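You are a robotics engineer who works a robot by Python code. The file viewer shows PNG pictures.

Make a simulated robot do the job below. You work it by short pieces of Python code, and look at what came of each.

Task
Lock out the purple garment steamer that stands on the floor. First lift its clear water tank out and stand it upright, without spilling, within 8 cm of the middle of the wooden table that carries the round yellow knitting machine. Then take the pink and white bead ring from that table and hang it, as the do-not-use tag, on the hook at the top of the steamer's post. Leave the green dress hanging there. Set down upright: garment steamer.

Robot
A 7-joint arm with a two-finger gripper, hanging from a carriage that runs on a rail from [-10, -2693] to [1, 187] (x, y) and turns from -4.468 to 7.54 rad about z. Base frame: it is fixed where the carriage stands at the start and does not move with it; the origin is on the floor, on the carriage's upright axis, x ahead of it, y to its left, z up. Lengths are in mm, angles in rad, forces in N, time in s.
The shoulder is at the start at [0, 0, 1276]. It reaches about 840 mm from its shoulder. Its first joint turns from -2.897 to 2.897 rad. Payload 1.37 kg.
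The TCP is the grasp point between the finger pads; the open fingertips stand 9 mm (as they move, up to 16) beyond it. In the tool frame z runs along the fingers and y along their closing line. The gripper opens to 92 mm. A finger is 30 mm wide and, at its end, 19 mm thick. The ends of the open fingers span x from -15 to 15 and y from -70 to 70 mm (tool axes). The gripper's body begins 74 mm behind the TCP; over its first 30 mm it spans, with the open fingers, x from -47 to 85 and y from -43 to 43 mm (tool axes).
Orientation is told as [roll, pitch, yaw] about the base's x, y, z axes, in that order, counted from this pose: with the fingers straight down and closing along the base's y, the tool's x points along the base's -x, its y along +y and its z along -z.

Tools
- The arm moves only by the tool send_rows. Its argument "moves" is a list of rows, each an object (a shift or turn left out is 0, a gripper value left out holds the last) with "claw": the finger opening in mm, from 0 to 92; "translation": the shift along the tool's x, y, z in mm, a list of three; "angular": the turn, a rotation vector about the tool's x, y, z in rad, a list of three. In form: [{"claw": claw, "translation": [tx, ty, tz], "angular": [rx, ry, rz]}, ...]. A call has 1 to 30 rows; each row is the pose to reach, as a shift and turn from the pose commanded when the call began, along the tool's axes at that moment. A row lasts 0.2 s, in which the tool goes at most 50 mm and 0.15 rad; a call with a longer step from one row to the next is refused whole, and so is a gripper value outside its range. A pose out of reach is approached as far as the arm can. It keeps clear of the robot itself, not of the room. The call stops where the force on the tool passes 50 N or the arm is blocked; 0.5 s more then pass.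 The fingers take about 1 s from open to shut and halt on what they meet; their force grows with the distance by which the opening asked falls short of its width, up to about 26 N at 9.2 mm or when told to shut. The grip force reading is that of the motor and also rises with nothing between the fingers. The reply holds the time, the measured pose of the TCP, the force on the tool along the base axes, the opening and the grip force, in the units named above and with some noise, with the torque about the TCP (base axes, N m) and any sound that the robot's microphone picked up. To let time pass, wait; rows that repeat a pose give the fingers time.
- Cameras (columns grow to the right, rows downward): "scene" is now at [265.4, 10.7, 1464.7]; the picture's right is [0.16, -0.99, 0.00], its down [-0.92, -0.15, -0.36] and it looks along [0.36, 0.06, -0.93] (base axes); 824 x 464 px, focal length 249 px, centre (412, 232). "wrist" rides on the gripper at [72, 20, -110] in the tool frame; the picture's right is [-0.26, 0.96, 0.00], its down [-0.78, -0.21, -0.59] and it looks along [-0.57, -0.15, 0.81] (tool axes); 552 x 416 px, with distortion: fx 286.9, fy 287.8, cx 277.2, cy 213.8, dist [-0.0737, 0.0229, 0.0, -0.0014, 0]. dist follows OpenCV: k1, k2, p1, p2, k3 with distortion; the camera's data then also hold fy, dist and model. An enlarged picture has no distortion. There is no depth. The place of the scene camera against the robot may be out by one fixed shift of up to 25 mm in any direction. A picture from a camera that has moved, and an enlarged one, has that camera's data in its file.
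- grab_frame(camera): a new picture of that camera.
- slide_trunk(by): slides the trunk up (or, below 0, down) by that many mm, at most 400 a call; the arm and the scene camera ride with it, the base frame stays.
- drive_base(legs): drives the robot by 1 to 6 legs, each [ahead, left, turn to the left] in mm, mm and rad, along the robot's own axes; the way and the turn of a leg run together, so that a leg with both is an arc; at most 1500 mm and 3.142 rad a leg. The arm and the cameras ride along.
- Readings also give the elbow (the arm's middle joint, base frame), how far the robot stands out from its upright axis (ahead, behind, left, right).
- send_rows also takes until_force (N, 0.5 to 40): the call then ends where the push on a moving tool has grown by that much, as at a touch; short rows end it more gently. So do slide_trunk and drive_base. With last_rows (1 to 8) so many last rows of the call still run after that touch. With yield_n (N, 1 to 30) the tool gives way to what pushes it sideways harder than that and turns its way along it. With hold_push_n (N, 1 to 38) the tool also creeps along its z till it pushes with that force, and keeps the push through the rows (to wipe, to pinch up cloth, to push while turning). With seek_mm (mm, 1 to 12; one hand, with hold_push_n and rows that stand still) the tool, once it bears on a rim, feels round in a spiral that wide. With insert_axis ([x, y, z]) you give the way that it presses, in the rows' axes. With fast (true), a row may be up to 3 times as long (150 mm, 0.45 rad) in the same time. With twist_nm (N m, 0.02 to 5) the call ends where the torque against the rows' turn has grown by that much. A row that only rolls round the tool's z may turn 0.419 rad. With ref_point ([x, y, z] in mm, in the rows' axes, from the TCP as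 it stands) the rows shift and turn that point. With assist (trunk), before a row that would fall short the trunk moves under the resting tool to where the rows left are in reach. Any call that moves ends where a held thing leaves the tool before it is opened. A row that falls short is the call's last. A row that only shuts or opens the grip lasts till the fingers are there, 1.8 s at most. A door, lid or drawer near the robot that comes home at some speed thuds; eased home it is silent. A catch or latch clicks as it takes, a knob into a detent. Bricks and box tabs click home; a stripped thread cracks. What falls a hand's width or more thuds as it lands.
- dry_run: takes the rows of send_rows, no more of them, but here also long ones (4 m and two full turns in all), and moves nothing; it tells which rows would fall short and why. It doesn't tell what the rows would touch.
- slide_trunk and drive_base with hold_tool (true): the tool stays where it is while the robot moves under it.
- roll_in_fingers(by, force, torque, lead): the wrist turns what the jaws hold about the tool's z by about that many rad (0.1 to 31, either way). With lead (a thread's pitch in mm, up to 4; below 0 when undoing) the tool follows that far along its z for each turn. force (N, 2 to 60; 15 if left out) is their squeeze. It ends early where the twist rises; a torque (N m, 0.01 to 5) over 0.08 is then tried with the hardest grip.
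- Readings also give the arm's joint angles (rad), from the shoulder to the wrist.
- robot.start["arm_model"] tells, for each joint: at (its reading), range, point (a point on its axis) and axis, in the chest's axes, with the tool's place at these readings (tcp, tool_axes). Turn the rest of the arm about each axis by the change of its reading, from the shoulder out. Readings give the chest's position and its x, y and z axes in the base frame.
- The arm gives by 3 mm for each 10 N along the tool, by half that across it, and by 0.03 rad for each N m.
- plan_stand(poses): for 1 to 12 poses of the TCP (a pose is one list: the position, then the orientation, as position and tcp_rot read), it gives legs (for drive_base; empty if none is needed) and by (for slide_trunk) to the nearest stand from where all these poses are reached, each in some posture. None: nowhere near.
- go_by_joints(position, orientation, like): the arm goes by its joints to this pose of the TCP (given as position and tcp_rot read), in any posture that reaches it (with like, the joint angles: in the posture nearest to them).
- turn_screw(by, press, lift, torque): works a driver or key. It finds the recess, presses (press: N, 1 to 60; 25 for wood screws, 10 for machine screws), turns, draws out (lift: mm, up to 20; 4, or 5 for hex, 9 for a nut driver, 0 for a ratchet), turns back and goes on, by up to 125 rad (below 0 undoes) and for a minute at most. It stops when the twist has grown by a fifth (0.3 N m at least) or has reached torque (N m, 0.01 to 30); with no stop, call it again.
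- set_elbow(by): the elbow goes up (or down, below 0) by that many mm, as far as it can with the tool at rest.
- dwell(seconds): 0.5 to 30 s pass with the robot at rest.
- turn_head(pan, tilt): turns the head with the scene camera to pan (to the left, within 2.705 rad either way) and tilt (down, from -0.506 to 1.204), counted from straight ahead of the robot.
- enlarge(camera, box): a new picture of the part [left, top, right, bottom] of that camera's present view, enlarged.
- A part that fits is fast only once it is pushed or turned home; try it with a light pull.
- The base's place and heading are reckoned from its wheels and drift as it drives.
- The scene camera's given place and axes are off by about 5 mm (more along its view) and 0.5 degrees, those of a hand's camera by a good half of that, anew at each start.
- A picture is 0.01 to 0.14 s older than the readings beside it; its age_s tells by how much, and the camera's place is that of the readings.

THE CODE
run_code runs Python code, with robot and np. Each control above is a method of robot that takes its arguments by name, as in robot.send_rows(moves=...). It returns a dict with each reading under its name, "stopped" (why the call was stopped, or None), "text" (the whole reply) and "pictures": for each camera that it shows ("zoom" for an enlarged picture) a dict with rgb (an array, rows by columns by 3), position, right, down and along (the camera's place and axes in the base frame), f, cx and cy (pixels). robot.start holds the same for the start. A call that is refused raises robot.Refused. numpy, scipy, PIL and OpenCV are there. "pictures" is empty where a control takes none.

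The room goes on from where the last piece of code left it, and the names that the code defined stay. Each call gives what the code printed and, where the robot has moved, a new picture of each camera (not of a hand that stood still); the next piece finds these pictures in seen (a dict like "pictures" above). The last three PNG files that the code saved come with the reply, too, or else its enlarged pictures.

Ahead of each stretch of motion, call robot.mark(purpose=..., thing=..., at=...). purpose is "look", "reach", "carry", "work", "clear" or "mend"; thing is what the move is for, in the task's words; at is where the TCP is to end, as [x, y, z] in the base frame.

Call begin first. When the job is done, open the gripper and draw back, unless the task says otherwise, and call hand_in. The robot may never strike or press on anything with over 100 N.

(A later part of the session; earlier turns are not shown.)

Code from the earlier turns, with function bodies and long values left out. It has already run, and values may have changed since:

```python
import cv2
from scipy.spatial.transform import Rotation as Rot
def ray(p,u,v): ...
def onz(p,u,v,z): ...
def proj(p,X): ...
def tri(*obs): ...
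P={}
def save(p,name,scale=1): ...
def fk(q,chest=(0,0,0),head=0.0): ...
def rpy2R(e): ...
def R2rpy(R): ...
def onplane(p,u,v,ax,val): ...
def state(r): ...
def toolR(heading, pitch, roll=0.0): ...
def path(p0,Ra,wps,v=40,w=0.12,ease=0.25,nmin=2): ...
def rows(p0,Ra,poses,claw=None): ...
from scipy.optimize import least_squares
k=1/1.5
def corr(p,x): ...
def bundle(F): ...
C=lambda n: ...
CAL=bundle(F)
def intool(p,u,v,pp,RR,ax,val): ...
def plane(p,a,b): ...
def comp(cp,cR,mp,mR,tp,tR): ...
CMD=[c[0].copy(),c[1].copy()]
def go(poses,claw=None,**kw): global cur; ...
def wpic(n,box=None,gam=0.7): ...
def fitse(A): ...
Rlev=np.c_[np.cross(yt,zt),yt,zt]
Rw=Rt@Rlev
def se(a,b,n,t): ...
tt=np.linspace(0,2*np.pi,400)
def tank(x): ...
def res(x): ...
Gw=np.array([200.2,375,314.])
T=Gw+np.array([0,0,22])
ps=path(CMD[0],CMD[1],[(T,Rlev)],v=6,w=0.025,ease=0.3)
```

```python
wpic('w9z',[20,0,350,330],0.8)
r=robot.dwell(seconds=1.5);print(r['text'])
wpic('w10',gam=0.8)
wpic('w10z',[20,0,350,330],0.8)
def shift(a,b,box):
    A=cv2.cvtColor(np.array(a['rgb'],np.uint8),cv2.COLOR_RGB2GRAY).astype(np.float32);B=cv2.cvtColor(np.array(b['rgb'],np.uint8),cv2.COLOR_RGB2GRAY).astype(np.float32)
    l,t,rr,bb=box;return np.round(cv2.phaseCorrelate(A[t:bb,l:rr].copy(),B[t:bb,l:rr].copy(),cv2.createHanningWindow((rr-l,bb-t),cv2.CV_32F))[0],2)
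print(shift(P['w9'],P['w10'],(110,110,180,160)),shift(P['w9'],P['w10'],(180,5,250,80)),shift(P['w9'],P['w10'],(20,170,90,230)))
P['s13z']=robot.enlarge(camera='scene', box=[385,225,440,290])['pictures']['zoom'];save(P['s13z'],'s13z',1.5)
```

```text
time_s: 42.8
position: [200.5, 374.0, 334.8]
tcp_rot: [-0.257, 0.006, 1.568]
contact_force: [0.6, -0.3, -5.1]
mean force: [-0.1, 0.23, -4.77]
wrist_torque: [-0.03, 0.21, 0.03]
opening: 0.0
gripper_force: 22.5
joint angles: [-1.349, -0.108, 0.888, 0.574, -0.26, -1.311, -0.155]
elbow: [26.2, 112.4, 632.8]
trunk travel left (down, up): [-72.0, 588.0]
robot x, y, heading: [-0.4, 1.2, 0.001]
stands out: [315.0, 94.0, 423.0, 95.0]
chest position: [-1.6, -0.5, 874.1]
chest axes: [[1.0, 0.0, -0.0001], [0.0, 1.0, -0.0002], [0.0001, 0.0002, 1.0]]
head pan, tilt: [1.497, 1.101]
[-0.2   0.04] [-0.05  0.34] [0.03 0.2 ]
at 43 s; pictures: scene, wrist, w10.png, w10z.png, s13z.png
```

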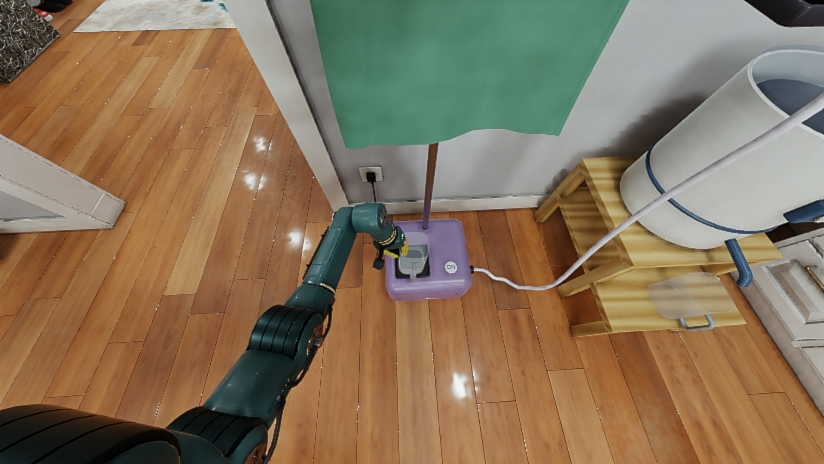

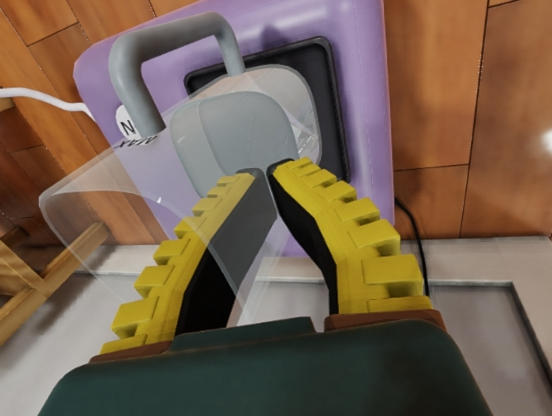

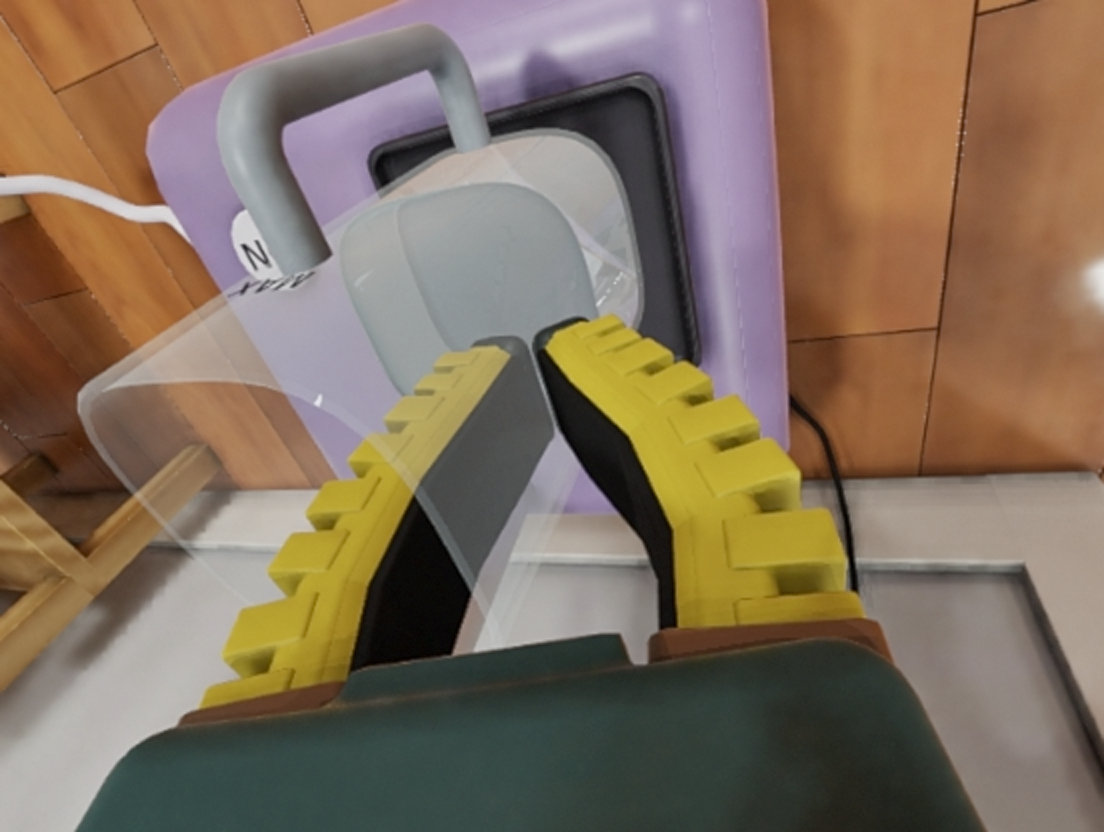

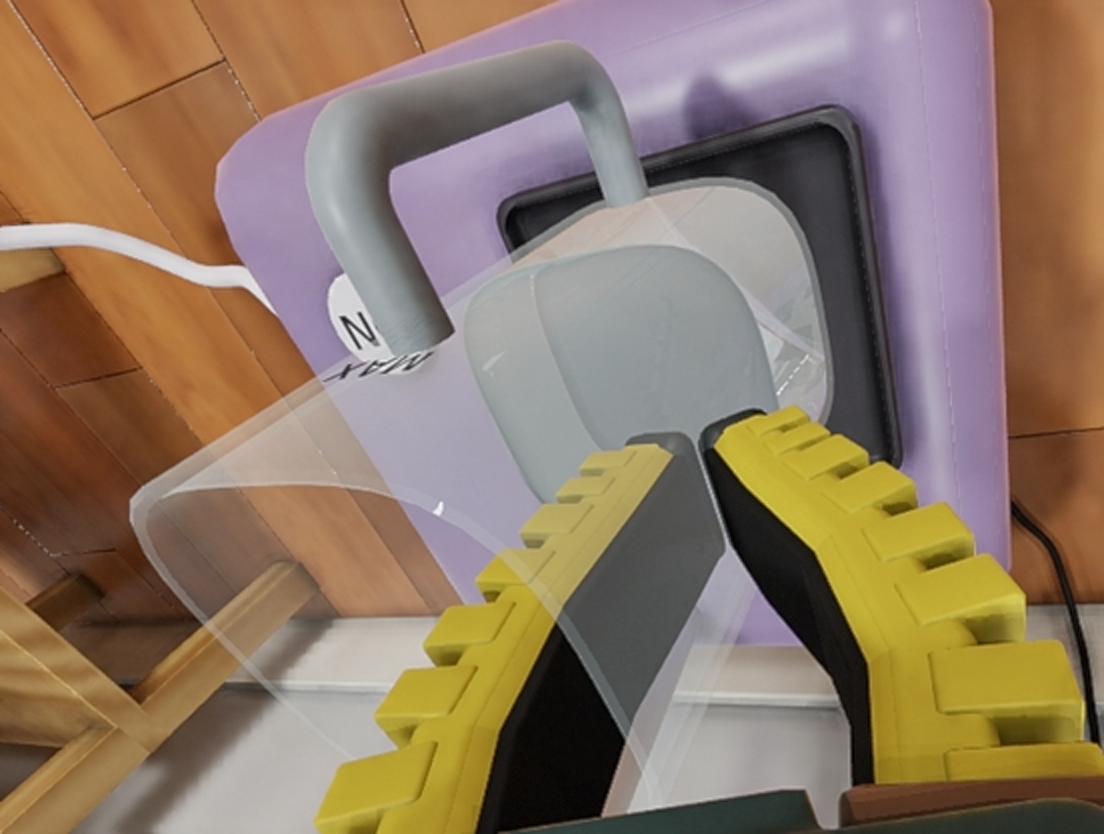

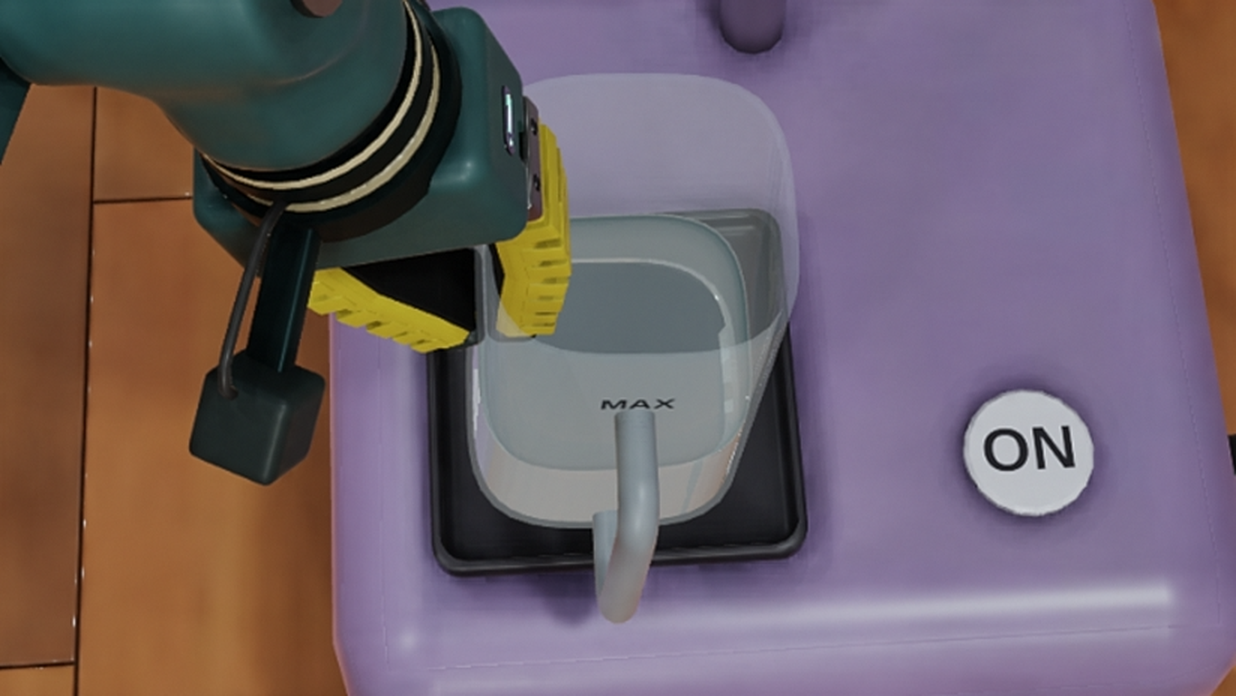

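```python
p10,R10=state(r)
def tank(x,H=156.):
    R=Rot.from_rotvec(np.radians(x[3:6])).as_matrix()
    rim=np.c_[se(44.4,43.3,3.55,tt),np.zeros(400)]@R.T+x[:3]
    bot=np.c_[se(43.5,42.5,3.55,tt),np.full(400,-H)]@R.T+x[:3]
    return rim,bot,R@np.array([0,-43.5,-47.6])+x[:3],R@np.array([0,-43,-141.5])+x[:3],R@np.array([0,-43.7,-36.5])+x[:3],R@np.array([0,-75,-48.])+x[:3],R@np.array([0,-73,-137.])+x[:3]
def fit(x0,rims,bots,pts):
    def res(x):
        T=tank(x);o=[]
        for idx,L in ((0,rims),(1,bots)):
            for p,qs in L:
                U=np.array([proj(p,X) for X in T[idx]]);sc=np.linalg.norm(T[idx].mean(0)-p['position'])/p['f']
                o+=[np.min(np.linalg.norm(U-np.array(q),axis=1))*sc for q in qs]
        for p,i,q in pts: o+=list((proj(p,T[i])-q)*np.linalg.norm(T[i]-p['position'])/p['f'])
        return np.array(o)
    s=least_squares(res,x0,jac='3-point',method='trf',diff_step=None);print(s.x,np.round(s.fun,1));return s.x
h=lambda L,s:[(u*s,v*s) for u,v in L]
pw=P['w10z'];psn=C('s13z')
x=fit([250,375,378,0,4,-1],
 [(pw,h([(131,510),(160,570),(215,635),(300,720),(250,478),(350,483),(440,507),(520,568),(590,665)],.5)),(psn,h([(600,75),(690,75),(750,92),(785,140),(797,220),(795,290),(770,328),(720,348),(620,353),(560,350)],k))],
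 [(pw,h([(720,177),(770,192),(810,255),(830,340),(832,400)],.5)),(psn,h([(470,440),(485,495),(520,518),(580,527),(690,518),(730,490)],k))],
 [(pw,2,(420/2,340/2)),(pw,3,(628/2,200/2)),(psn,4,(638*k,404*k)),(psn,2,(635*k,417*k)),(psn,3,(612*k,517*k))])
Rtank=Rot.from_rotvec(np.radians(x[3:6])).as_matrix()
# tank in the tool frame
TB=R10.T@(x[:3]+Rtank@[0,0,-156]-p10)+[0,3.3,0];TR=R10.T@Rtank
Rlev2=Rot.from_rotvec(np.radians([-x[3],-x[4],0])).as_matrix()@CMD[1]
print(TB,R2rpy(Rlev2),Rlev2@TB,Rlev2@TR)
```

```text
[250.733 375.111 377.74   -0.696   3.581   0.456] [1.7 2.2 1.9 1.7 2.5 1.  0.9 0.4 1.1 1.4 0.8 0.5 0.6 0.4 0.6 1.3 1.1 1.7
 1.6 1.3 0.9 1.6 0.8 0.8 2.3 1.2 1.9 1.9 1.2 0.1 4.8 0.8 3.6 1.8 1.2 0.4
 1.2 0.4 1.9 0.5]
[  0.032  -7.211 119.337] [-0.324 -0.012  1.571] [  44.861    1.33  -110.811] [[ 1.    -0.011 -0.005]
 [ 0.011  1.    -0.006]
 [ 0.005  0.006  1.   ]]
at 43 s; pictures: none, as the robot has not moved
```

```python
Rc=Rot.from_rotvec(np.radians([0.3,-4.0,0])).as_matrix()@CMD[1]
Tc=np.array([310,90,440.])
robot.mark(purpose='carry',thing='clear water tank',at=Tc.tolist())
ps=path(CMD[0],CMD[1],[(CMD[0]+[0,-8,38],Rc),((240,250,420),Rc),(Tc,Rc)],v=24,w=0.04,ease=0.3)
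print(len(ps),robot.dry_run(moves=rows(CMD[0],CMD[1],ps))['text'])
go(ps)
wpic('w11',gam=0.8)
print(shift(P['w10'],P['w11'],(110,110,180,160)))
print('knit',tri((C('s3'),579,317),(C('s4'),390,218)), tri((C('s3'),633,456),(C('s4'),439,291)))
```

```text
21 every row is in reach
time_s: 47.5
position: [309.2, 89.3, 438.9]
tcp_rot: [-0.327, -0.004, 1.57]
contact_force: [-0.2, -0.1, -3.9]
wrist_torque: [0.0, 0.2, -0.02]
opening: 0.0
gripper_force: 22.1
joint angles: [-0.592, -0.949, 1.267, 1.354, -0.18, -1.396, -0.972]
elbow: [-37.3, -25.3, 647.3]
joints allow a turn about the tool's z of: [3.84, -1.92]
trunk travel left (down, up): [-72.0, 588.0]
robot x, y, heading: [-0.4, 1.2, 0.001]
stands out: [334.0, 189.0, 185.0, 149.0]
chest position: [-1.5, -0.3, 874.1]
chest axes: [[1.0, 0.0, -0.0001], [0.0, 1.0, 0.0], [0.0001, 0.0, 1.0]]
head pan, tilt: [1.497, 1.101]
[ 0.52 -0.68]
knit (array([-150.746, -702.212,  987.197]), [6.7, 6.7]) (array([-113.04 , -377.807,  984.631]), [1.0, 1.0])
at 47 s; pictures: scene, wrist, w11.png
```

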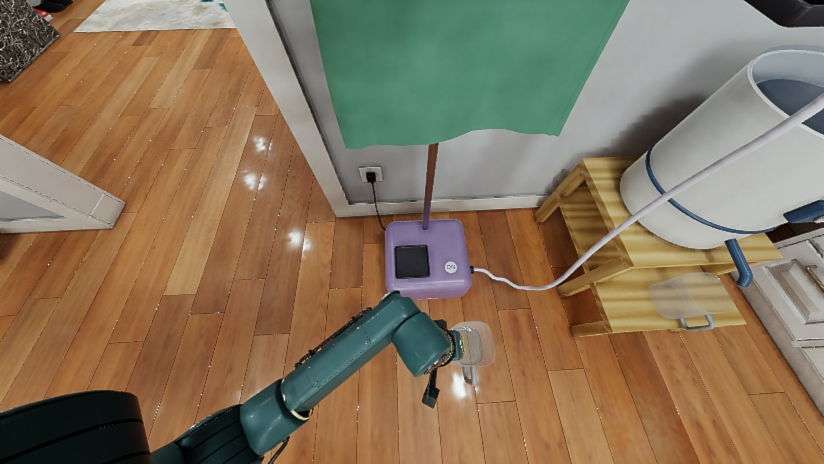

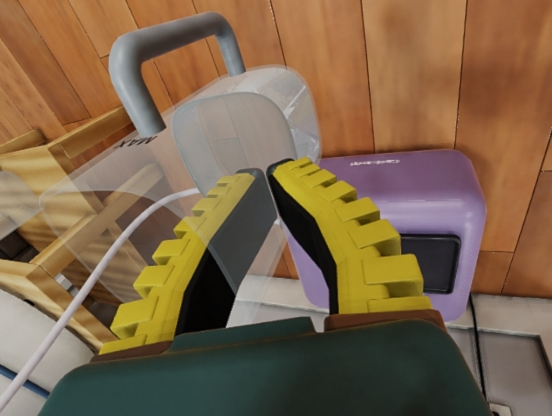

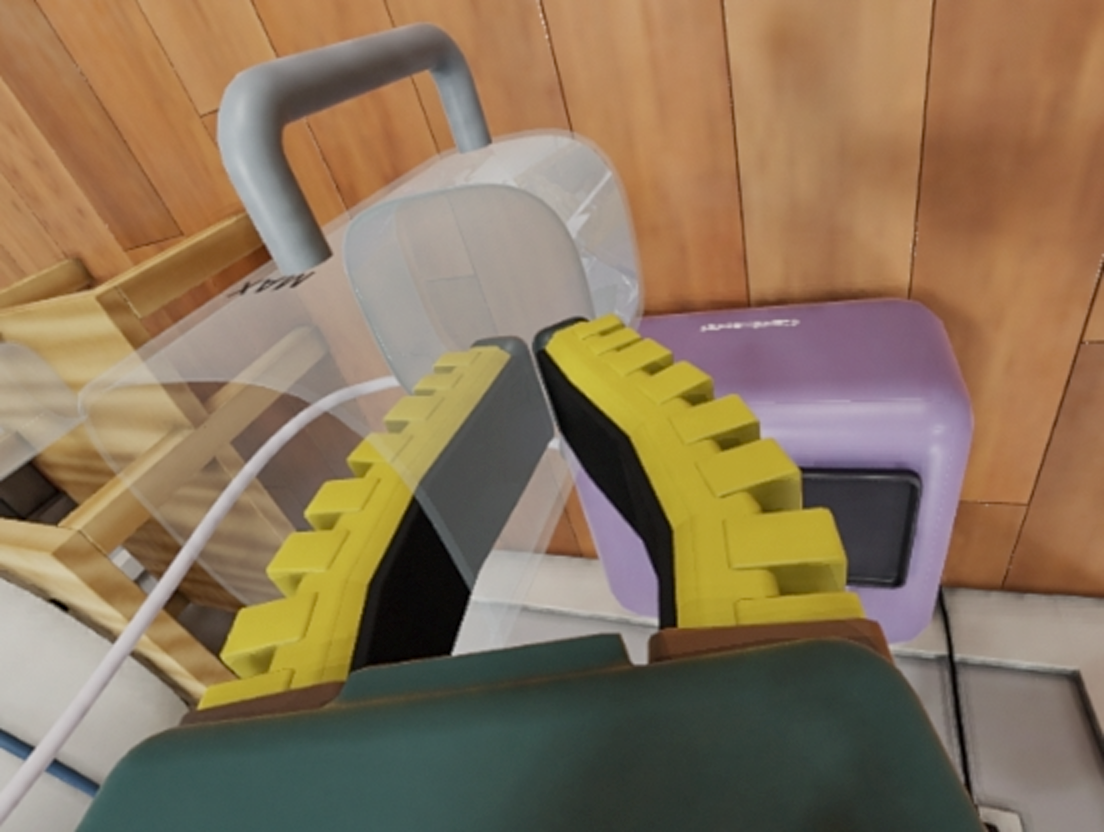

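```python
robot.mark(purpose='carry',thing='clear water tank',at=[310,90,1025])
r=robot.slide_trunk(by=400);print(r['stopped'],r['position'],r['trunk travel left (down, up)'])
if r['stopped'] is None:
    r=robot.slide_trunk(by=min(185,r['trunk travel left (down, up)'][1]));print(r['text'])
r=robot.turn_head(pan=-2.0,tilt=0.8);cur=r
P['s14']=robot.grab_frame(camera='scene')['pictures']['scene'];save(P['s14'],'s14',2)
print(r['text'])
```

```text
None [310.0, 88.5, 840.0] [-472.0, 188.0]
time_s: 60.4
position: [308.5, 87.7, 1023.8]
tcp_rot: [-0.327, -0.004, 1.57]
contact_force: [-0.4, 0.5, -4.5]
wrist_torque: [0.03, 0.23, -0.01]
opening: 0.0
gripper_force: 22.7
joint angles: [-0.592, -0.981, 1.314, 1.349, -0.18, -1.408, -0.974]
elbow: [-38.5, -25.7, 1225.1]
trunk travel left (down, up): [-651.0, 9.0]
robot x, y, heading: [-0.4, 1.2, 0.001]
stands out: [333.0, 191.0, 184.0, 150.0]
chest position: [-0.3, 0.3, 1449.9]
chest axes: [[1.0, 0.0, -0.0001], [0.0, 1.0, 0.0], [0.0001, 0.0, 1.0]]
head pan, tilt: [1.497, 1.101]
time_s: 63.7
position: [311.1, 88.2, 1024.8]
tcp_rot: [-0.327, -0.004, 1.57]
contact_force: [-1.2, 0.2, -5.0]
wrist_torque: [-0.01, 0.2, -0.02]
opening: 0.0
gripper_force: 22.7
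joint angles: [-0.59, -0.979, 1.316, 1.347, -0.18, -1.408, -0.976]
elbow: [-36.8, -24.9, 1224.8]
trunk travel left (down, up): [-651.0, 9.0]
robot x, y, heading: [-0.4, 1.2, 0.001]
stands out: [334.0, 191.0, 184.0, 150.0]
chest position: [-0.3, 0.3, 1450.0]
chest axes: [[1.0, 0.0, -0.0002], [0.0, 1.0, 0.0], [0.0002, 0.0, 1.0]]
head pan, tilt: [-2.0, 0.799]
at 64 s; pictures: scene, wrist, s14.png
```

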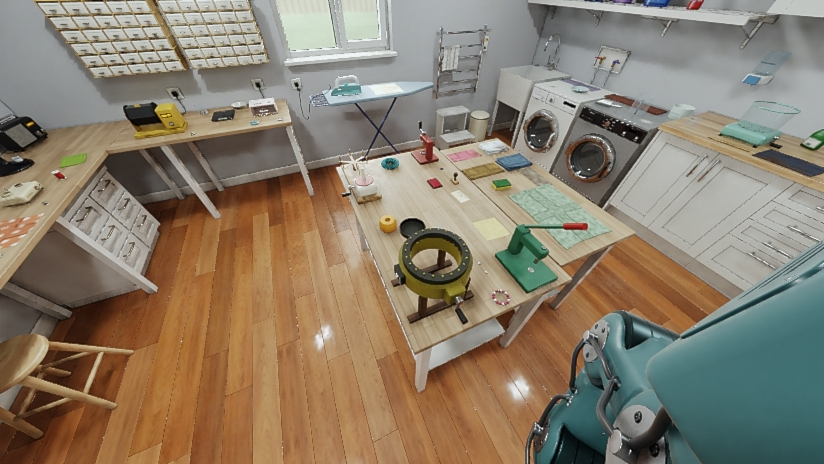

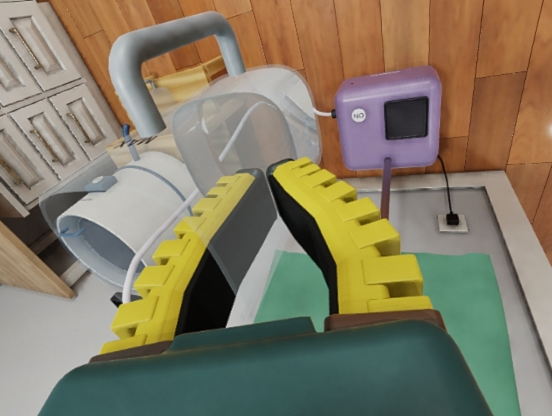

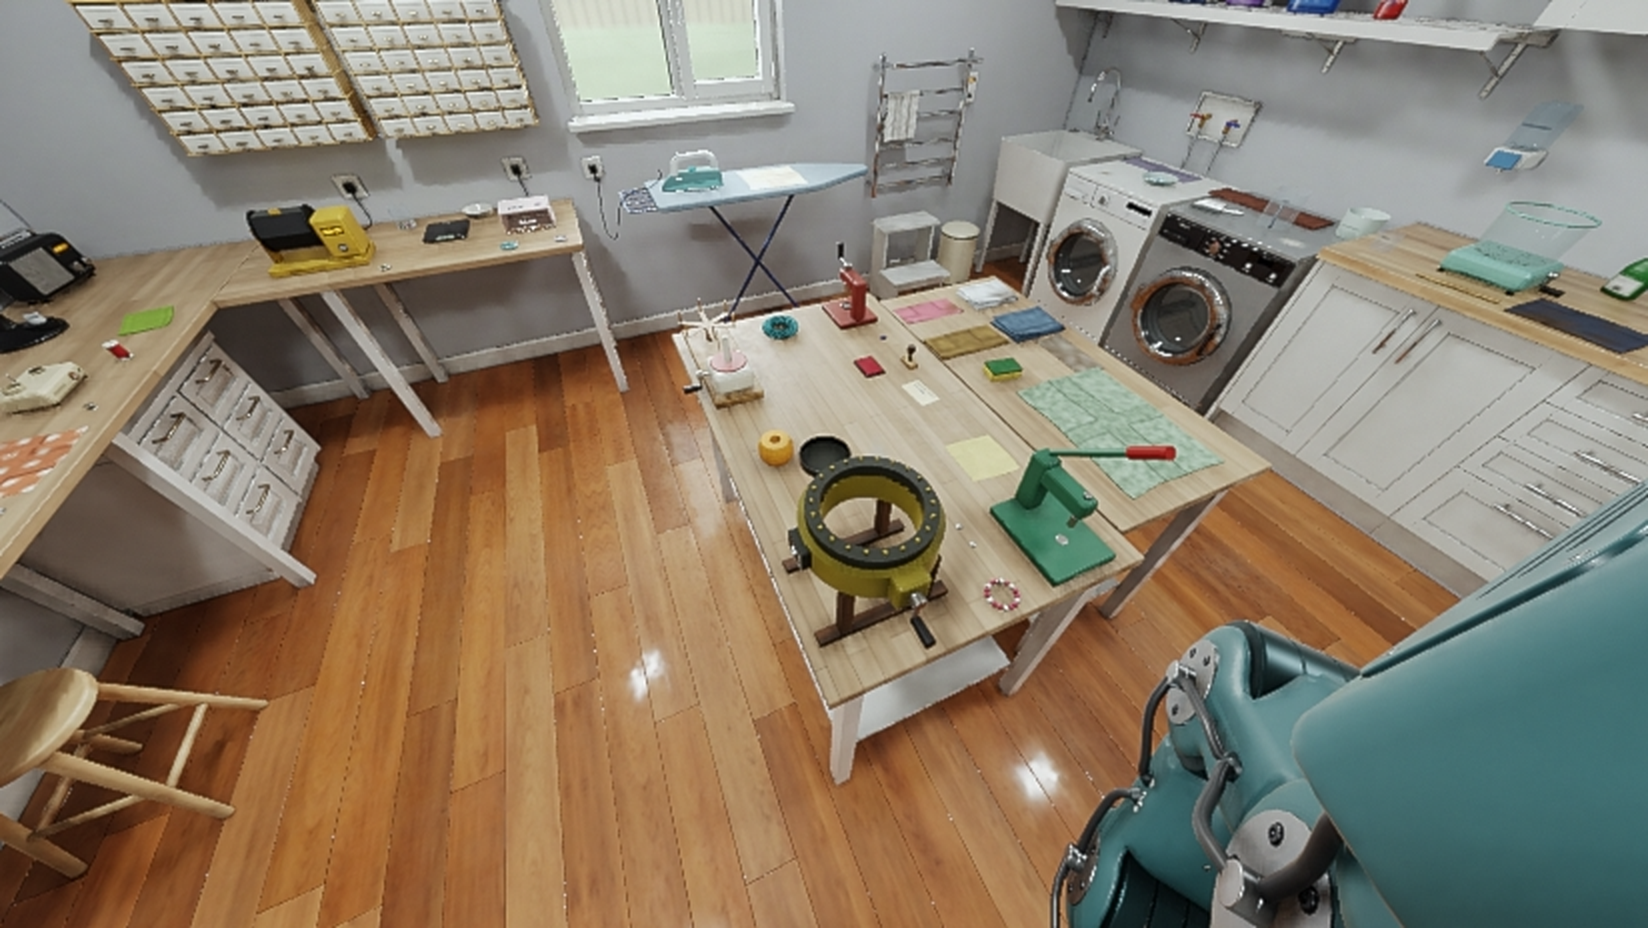

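```python
P['z14a']=robot.enlarge(camera='scene', box=[320,115,520,245])['pictures']['zoom']
P['z14b']=robot.enlarge(camera='scene', box=[370,215,600,365])['pictures']['zoom']
for n in ['z14a','z14b']: save(P[n],n)
```

```text
at 64 s; pictures: z14a.png, z14b.png
```

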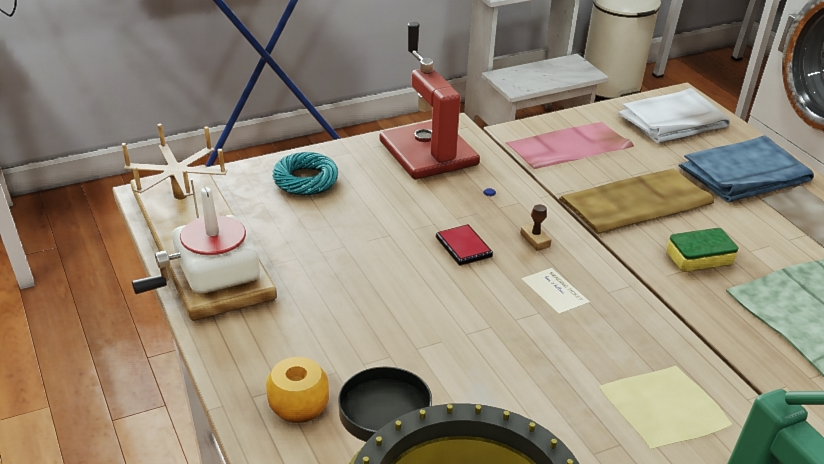

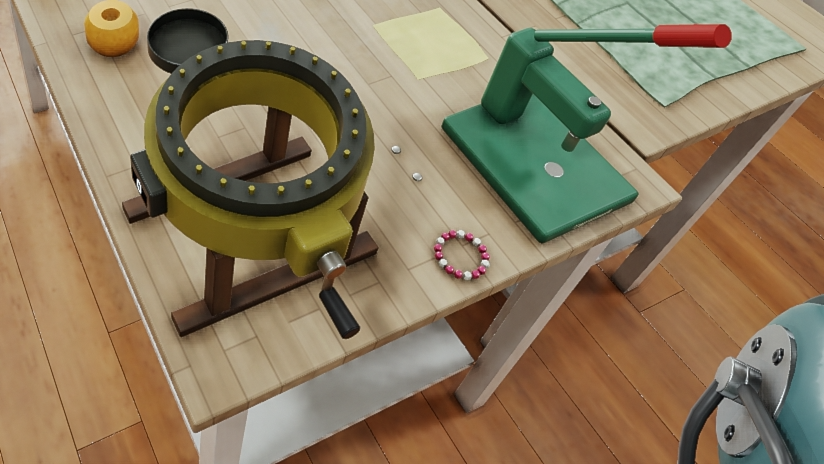

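```python
T2=lambda a,u,v,b,x,y: tri((C(a),u,v),(C(b),x,y))
for n,args in dict(c1=('z4b',212,316,'z14b',194,427),c2=('z4b',585,72,'z14b',681,197),c3=('z4a',476,123,'z14a',457,106),c4=('z4a',66,223,'z14a',112,189),
  ring=('z4c',370,243,'z14b',461,255),stud1=('z4b',359,61.5,'z14b',396,149),stud2=('z4c',208,40,'z14b',417.5,176.5),blue=('z4a',511.5,196,'z14a',489,192),
  knitpegN=('z4b',264,76,'z14b',281,188),knitpegF=('z4a',482,376,'z14a',422,410),crank=('z4b',339,198,'z14b',349,330),yarn=('z4a',297,391,'z14a',296,373),
  spindle=('z4a',174,195,'z14a',205,188),swift=('z4a',117,142,'z14a',160,125),lever=('s4',565,192,'z14b',729,36),presstop=('s4',497,210,'z14b',527,33),dish=('z4a',402,392,'z14a',386,398),paper=('z4a',743,351,'z14a',676,366)).items():
    print(n,T2(*args))
```

```text
c1 (array([  44.769, -349.292,  805.179]), [0.4, 0.4])
c2 (array([-669.965, -346.201,  800.564]), [0.2, 0.2])
c3 (array([ -751.908, -1714.443,   737.95 ]), [7.8, 7.8])
c4 (array([   33.786, -1564.804,   811.879]), [0.9, 0.9])
ring (array([-341.389, -394.903,  809.656]), [0.1, 0.1])
stud1 (array([-368.124, -568.365,  801.693]), [0.1, 0.1])
stud2 (array([-369.038, -518.941,  799.358]), [0.2, 0.2])
blue (array([ -578.787, -1287.668,   807.691]), [0.0, 0.0])
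knitpegN (array([ -86.004, -441.881, 1048.778]), [0.7, 0.7])
knitpegF (array([-116.806, -608.648, 1072.849]), [13.5, 13.5])
crank (array([-107.773, -327.012,  948.364]), [0.6, 0.6])
yarn (array([ -80.219, -927.477,  864.106]), [0.1, 0.1])
spindle (array([  -71.504, -1271.076,   952.561]), [1.3, 1.3])
swift (array([  -66.739, -1543.648,   922.853]), [0.2, 0.2])
lever (array([-527.694, -362.771, 1147.434]), [1.0, 1.0])
presstop (array([-542.822, -570.56 ,  957.026]), [1.5, 1.5])
dish (array([-125.898, -745.179,  963.724]), [1.8, 1.8])
paper (array([-602.045, -777.594,  805.682]), [0.3, 0.3])
at 64 s; pictures: none, as the robot has not moved
```

```python
print([onz(C('z14a'),*q,803) for q in [(457,106),(112,189)]],onz(C('z14a'),386,398,825),onz(C('z14a'),340,400,825),onz(C('z14a'),212,234,905))
robot.mark(purpose='carry',thing='clear water tank',at=[-280,-951,1025])
r=robot.drive_base(legs=[[0,-790,0],[0,0,-2.9]]);cur=r
print(r['text'])
r=robot.turn_head(pan=0.0,tilt=1.2);cur=r
def spic(n,box=None,scale=1):
    P[n]=(robot.grab_frame(camera='scene')['pictures']['scene'] if box is None else robot.enlarge(camera='scene',box=box)['pictures']['zoom']);P[n]['_head']=cur['robot x, y, heading'][2]
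    save(P[n],n,scale)
spic('s15',scale=2)
```

```text
[array([ -681.24 , -1605.452,   803.   ]), array([   33.322, -1579.831,   803.   ])] [-186.296 -871.493  825.   ] [-128.073 -893.429  825.   ] [  -59.381 -1221.397   905.   ]
time_s: 74.6
position: [-282.2, -954.7, 1025.7]
tcp_rot: [-0.327, -0.003, -1.326]
contact_force: [0.0, -0.3, -4.6]
wrist_torque: [0.03, -0.21, 0.02]
opening: 0.0
gripper_force: 22.4
joint angles: [-0.592, -0.977, 1.314, 1.346, -0.18, -1.408, -0.976]
elbow: [28.4, -761.8, 1226.3]
trunk travel left (down, up): [-649.0, 11.0]
robot x, y, heading: [-1.0, -794.4, -2.895]
stands out: [334.0, 191.0, 185.0, 150.0]
chest position: [-3.3, -792.0, 1450.8]
chest axes: [[-0.9699, -0.2437, -0.0002], [0.2437, -0.9699, -0.0001], [-0.0002, -0.0001, 1.0]]
head pan, tilt: [-2.0, 0.799]
at 77 s; pictures: scene, wrist, s15.png
```

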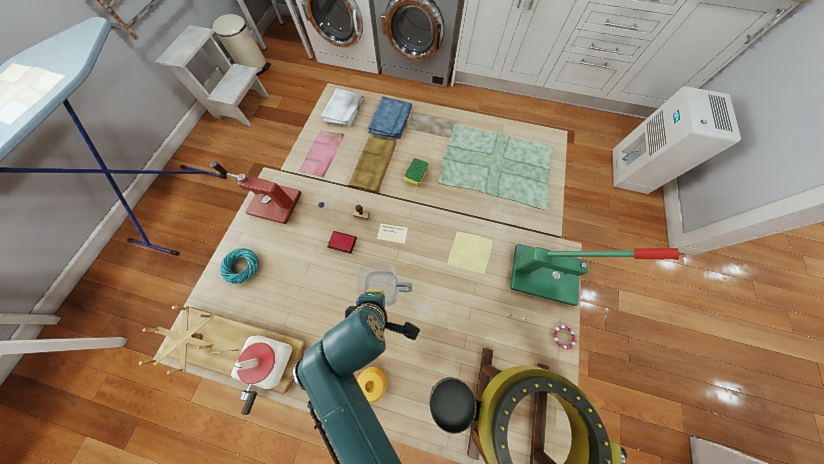

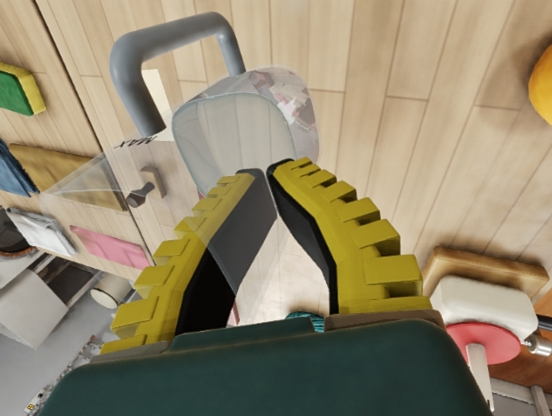

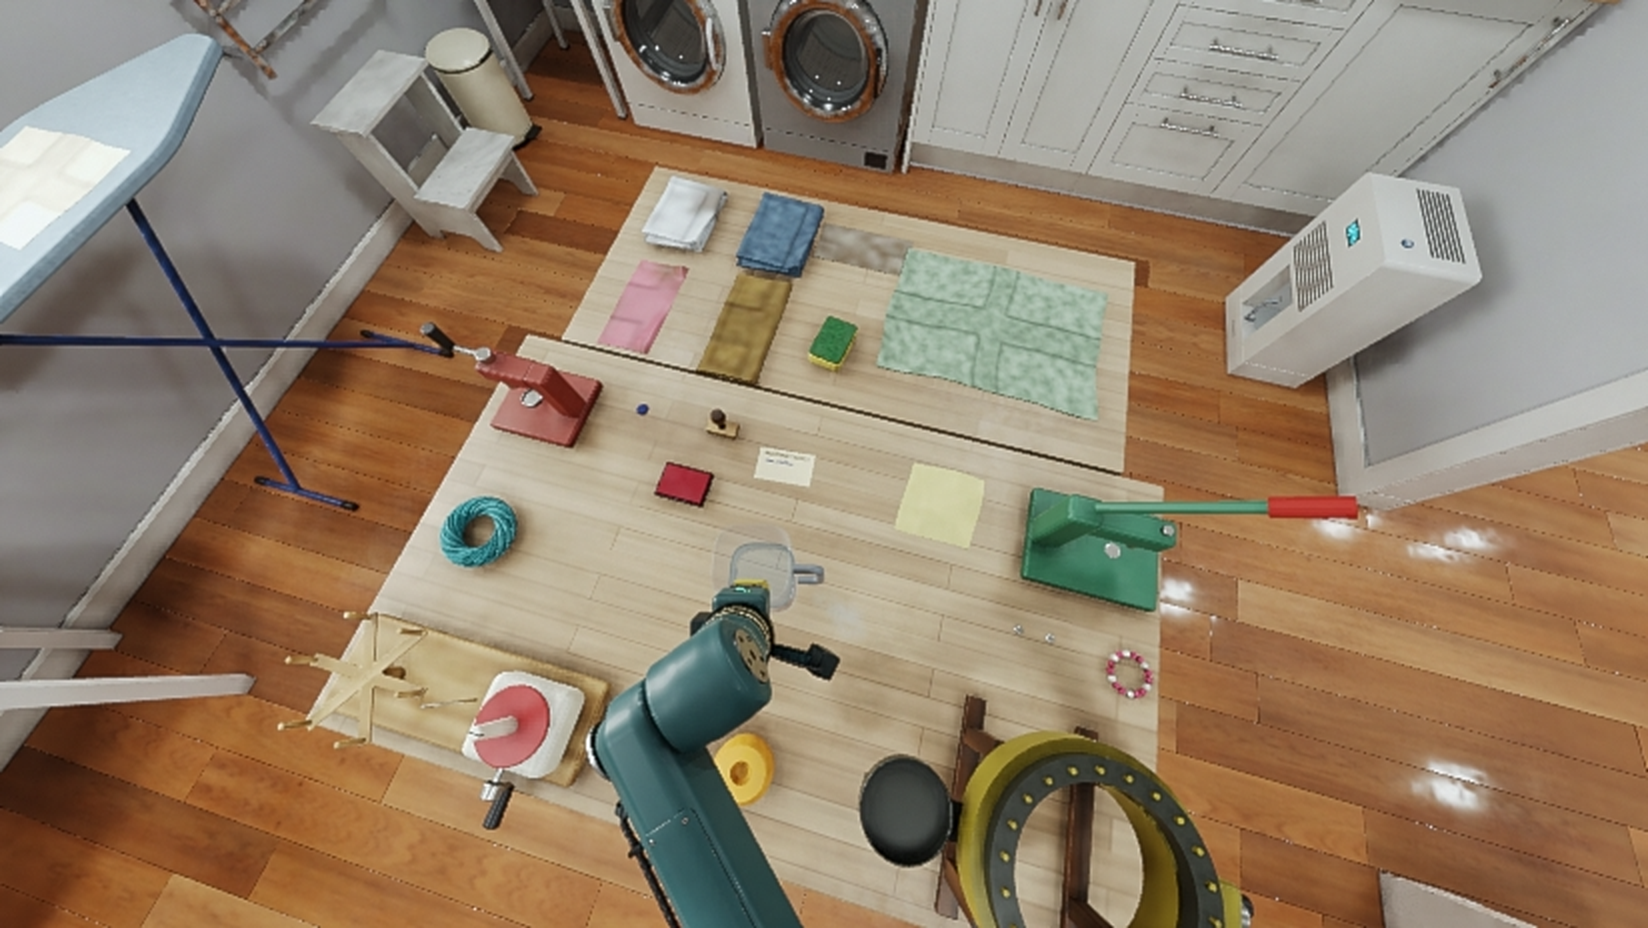

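```python
spic('z15r',[530,305,600,365],1.5)
spic('z15t',[340,250,430,345],1.5)
for hd in (P['s15']['_head'],0.0):
    q=dict(P['s15']);q['_head']=hd;q=corr(q,CAL)
    cs=[onz(q,u/2,v/2,803) for u,v in [(1163,488),(527,335),(306,724)]]
    print(hd,cs,(cs[0]+cs[2])/2,'near edge',onz(q,780/2,885/2,803),onz(q,1158/2,740/2,803))
    print(' stud',tri((q,1018/2,630/2),(C('z14b'),396,149)),tri((q,1049.5/2,637.5/2),(C('z14b'),417.5,176.5)),'blue',tri((q,642.5/2,409/2),(C('z14a'),489,192)),'ring',tri((q,1129.5/2,674/2),(C('z14b'),461,255)))
pp,RR=state(cur);print(pp+RR@TB, (RR@TR)[:,2])
```

```text
-2.895 [array([-697.194, -344.75 ,  803.   ]), array([ -709.328, -1577.606,   803.   ]), array([    5.656, -1580.382,   803.   ])] [-345.769 -962.566  803.   ] near edge [  15.738 -840.544  803.   ] [-290.788 -346.879  803.   ]
 stud (array([-385.049, -568.94 ,  793.783]), [11.8, 11.8]) (array([-386.142, -518.523,  792.145]), [12.2, 12.2]) blue (array([ -604.718, -1303.946,   792.519]), [13.3, 13.3]) ring (array([-362.355, -395.319,  796.289]), [12.6, 12.6])
0.0 [array([-666.065, -349.705,  803.   ]), array([ -678.199, -1582.56 ,   803.   ]), array([   36.785, -1585.337,   803.   ])] [-314.64  -967.521  803.   ] near edge [  46.867 -845.498  803.   ] [-259.659 -351.833  803.   ]
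 stud (array([-365.379, -568.869,  802.104]), [2.5, 2.5]) (array([-366.318, -518.784,  800.664]), [2.0, 2.0]) blue (array([ -584.016, -1298.619,   800.092]), [1.4, 1.4]) ring (array([-342.306, -396.658,  805.719]), [1.4, 1.4])
[-325.768 -966.419  915.004] [ 0.008 -0.001  1.   ]
at 77 s; pictures: z15r.png, z15t.png
```

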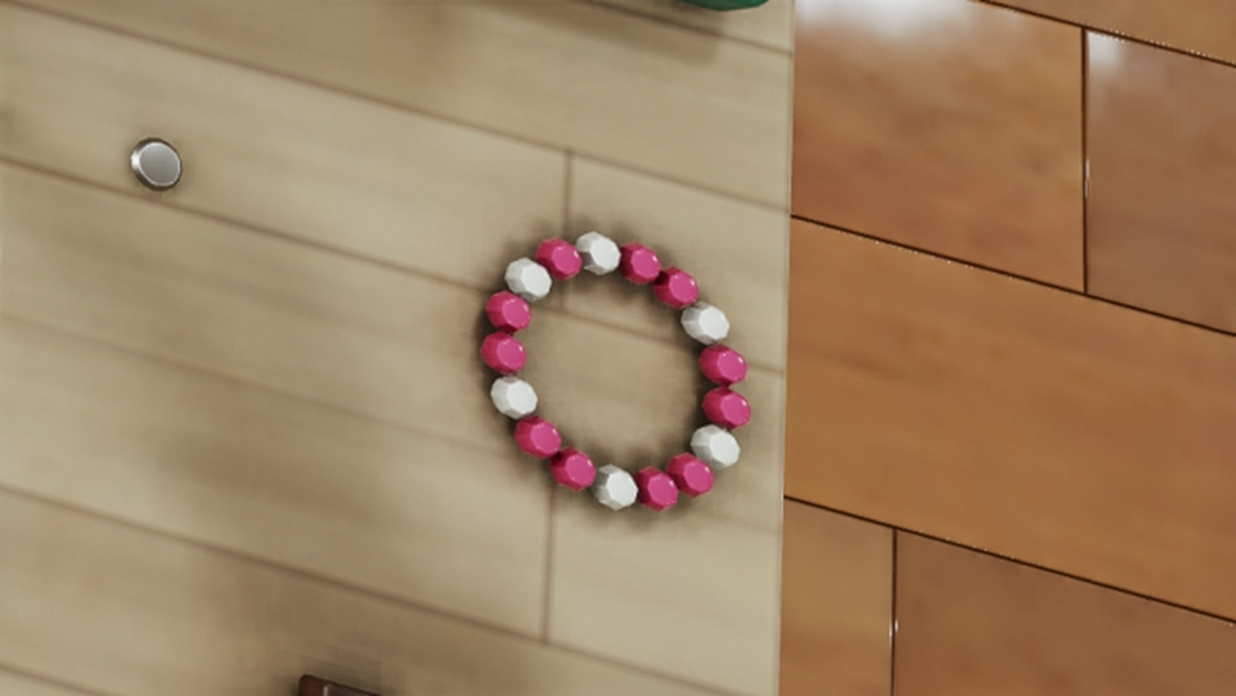

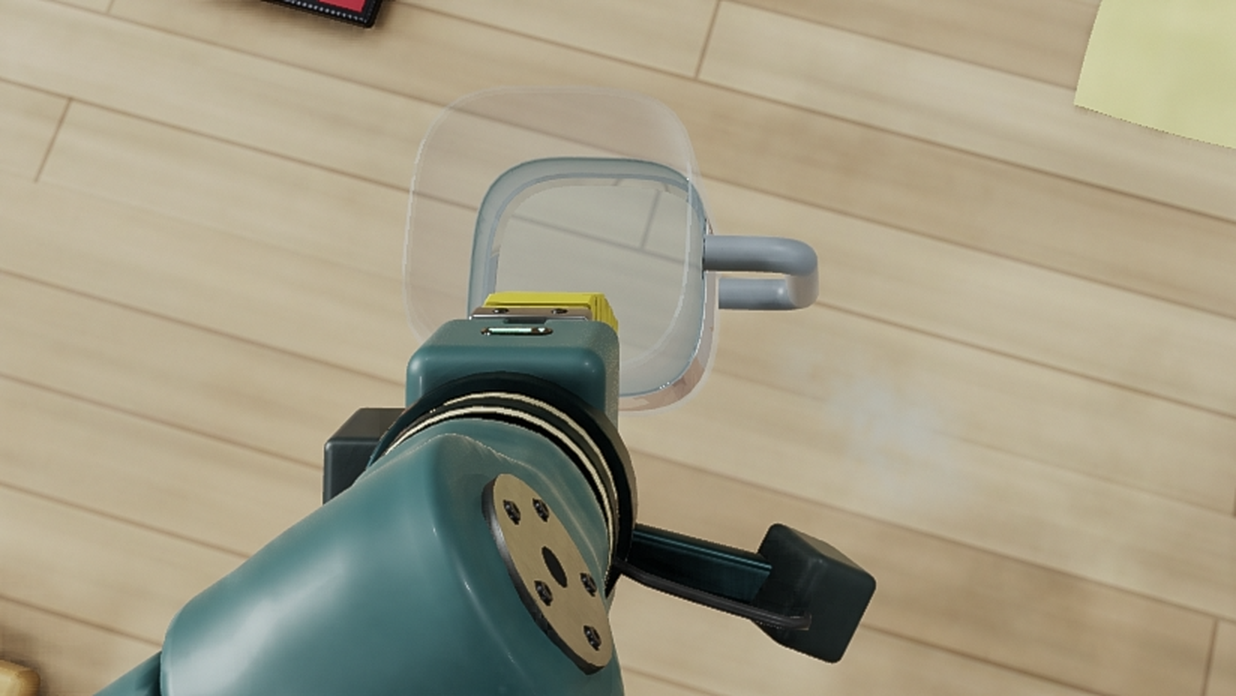

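```python
for n in P:
    if '_head' in P[n]: P[n]['_head']=0.0
def spic(n,box=None,scale=1):
    P[n]=(robot.grab_frame(camera='scene')['pictures']['scene'] if box is None else robot.enlarge(camera='scene',box=box)['pictures']['zoom'])
    save(P[n],n,scale)
CMD[0],CMD[1]=state(cur)
Rp=CMD[1].copy()
Tp=np.array([-316,-967,800.])-Rp@TB
print(Tp)
robot.mark(purpose='carry',thing='clear water tank',at=Tp.tolist())
go(path(CMD[0],CMD[1],[(Tp+[0,0,16],Rp)],v=22,ease=0.3))
if cur['stopped'] is None:
    go([(Tp+[0,0,16-2.0*i],Rp) for i in range(1,14)],until_force=3.5)
wpic('w16',gam=0.9)
spic('z16t',[340,250,430,345],1.5)
```

```text
[-272.332 -955.481  910.696]
time_s: 78.7
position: [-274.0, -954.5, 926.9]
tcp_rot: [-0.329, -0.004, -1.321]
contact_force: [-0.9, -0.1, -4.8]
wrist_torque: [0.06, -0.21, 0.04]
opening: 0.0
gripper_force: 22.2
joint angles: [-0.618, -0.848, 1.108, 1.154, -0.202, -1.15, -0.895]
elbow: [24.9, -760.1, 1205.3]
joints allow a turn about the tool's z of: [3.84, -2.094]
trunk travel left (down, up): [-649.0, 11.0]
robot x, y, heading: [-1.0, -794.4, -2.895]
stands out: [326.0, 180.0, 189.0, 147.0]
chest position: [-3.3, -792.0, 1450.8]
chest axes: [[-0.9697, -0.2442, -0.0002], [0.2442, -0.9697, 0.0], [-0.0002, -0.0001, 1.0]]
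head pan, tilt: [0.002, 1.199]
time_s: 81.5
position: [-272.4, -955.1, 906.6]
tcp_rot: [-0.329, -0.005, -1.321]
contact_force: [-0.6, 0.0, -2.2]
wrist_torque: [-0.01, -0.15, -0.02]
opening: 0.0
gripper_force: 22.6
joint angles: [-0.62, -0.803, 1.035, 1.14, -0.206, -1.108, -0.883]
elbow: [23.8, -758.4, 1197.4]
joints allow a turn about the tool's z of: [3.84, -2.094]
trunk travel left (down, up): [-649.0, 11.0]
robot x, y, heading: [-1.0, -794.4, -2.895]
stands out: [324.0, 176.0, 189.0, 145.0]
chest position: [-3.3, -792.0, 1450.7]
chest axes: [[-0.9697, -0.2442, -0.0002], [0.2442, -0.9697, -0.0001], [-0.0001, -0.0001, 1.0]]
head pan, tilt: [0.002, 1.199]
stopped in row 11: the force on the tool changed by as much as was asked; the commanded pose now lies on the row's line, as far along as the tool got
at 81 s; pictures: scene, wrist, w16.png, z16t.png
```

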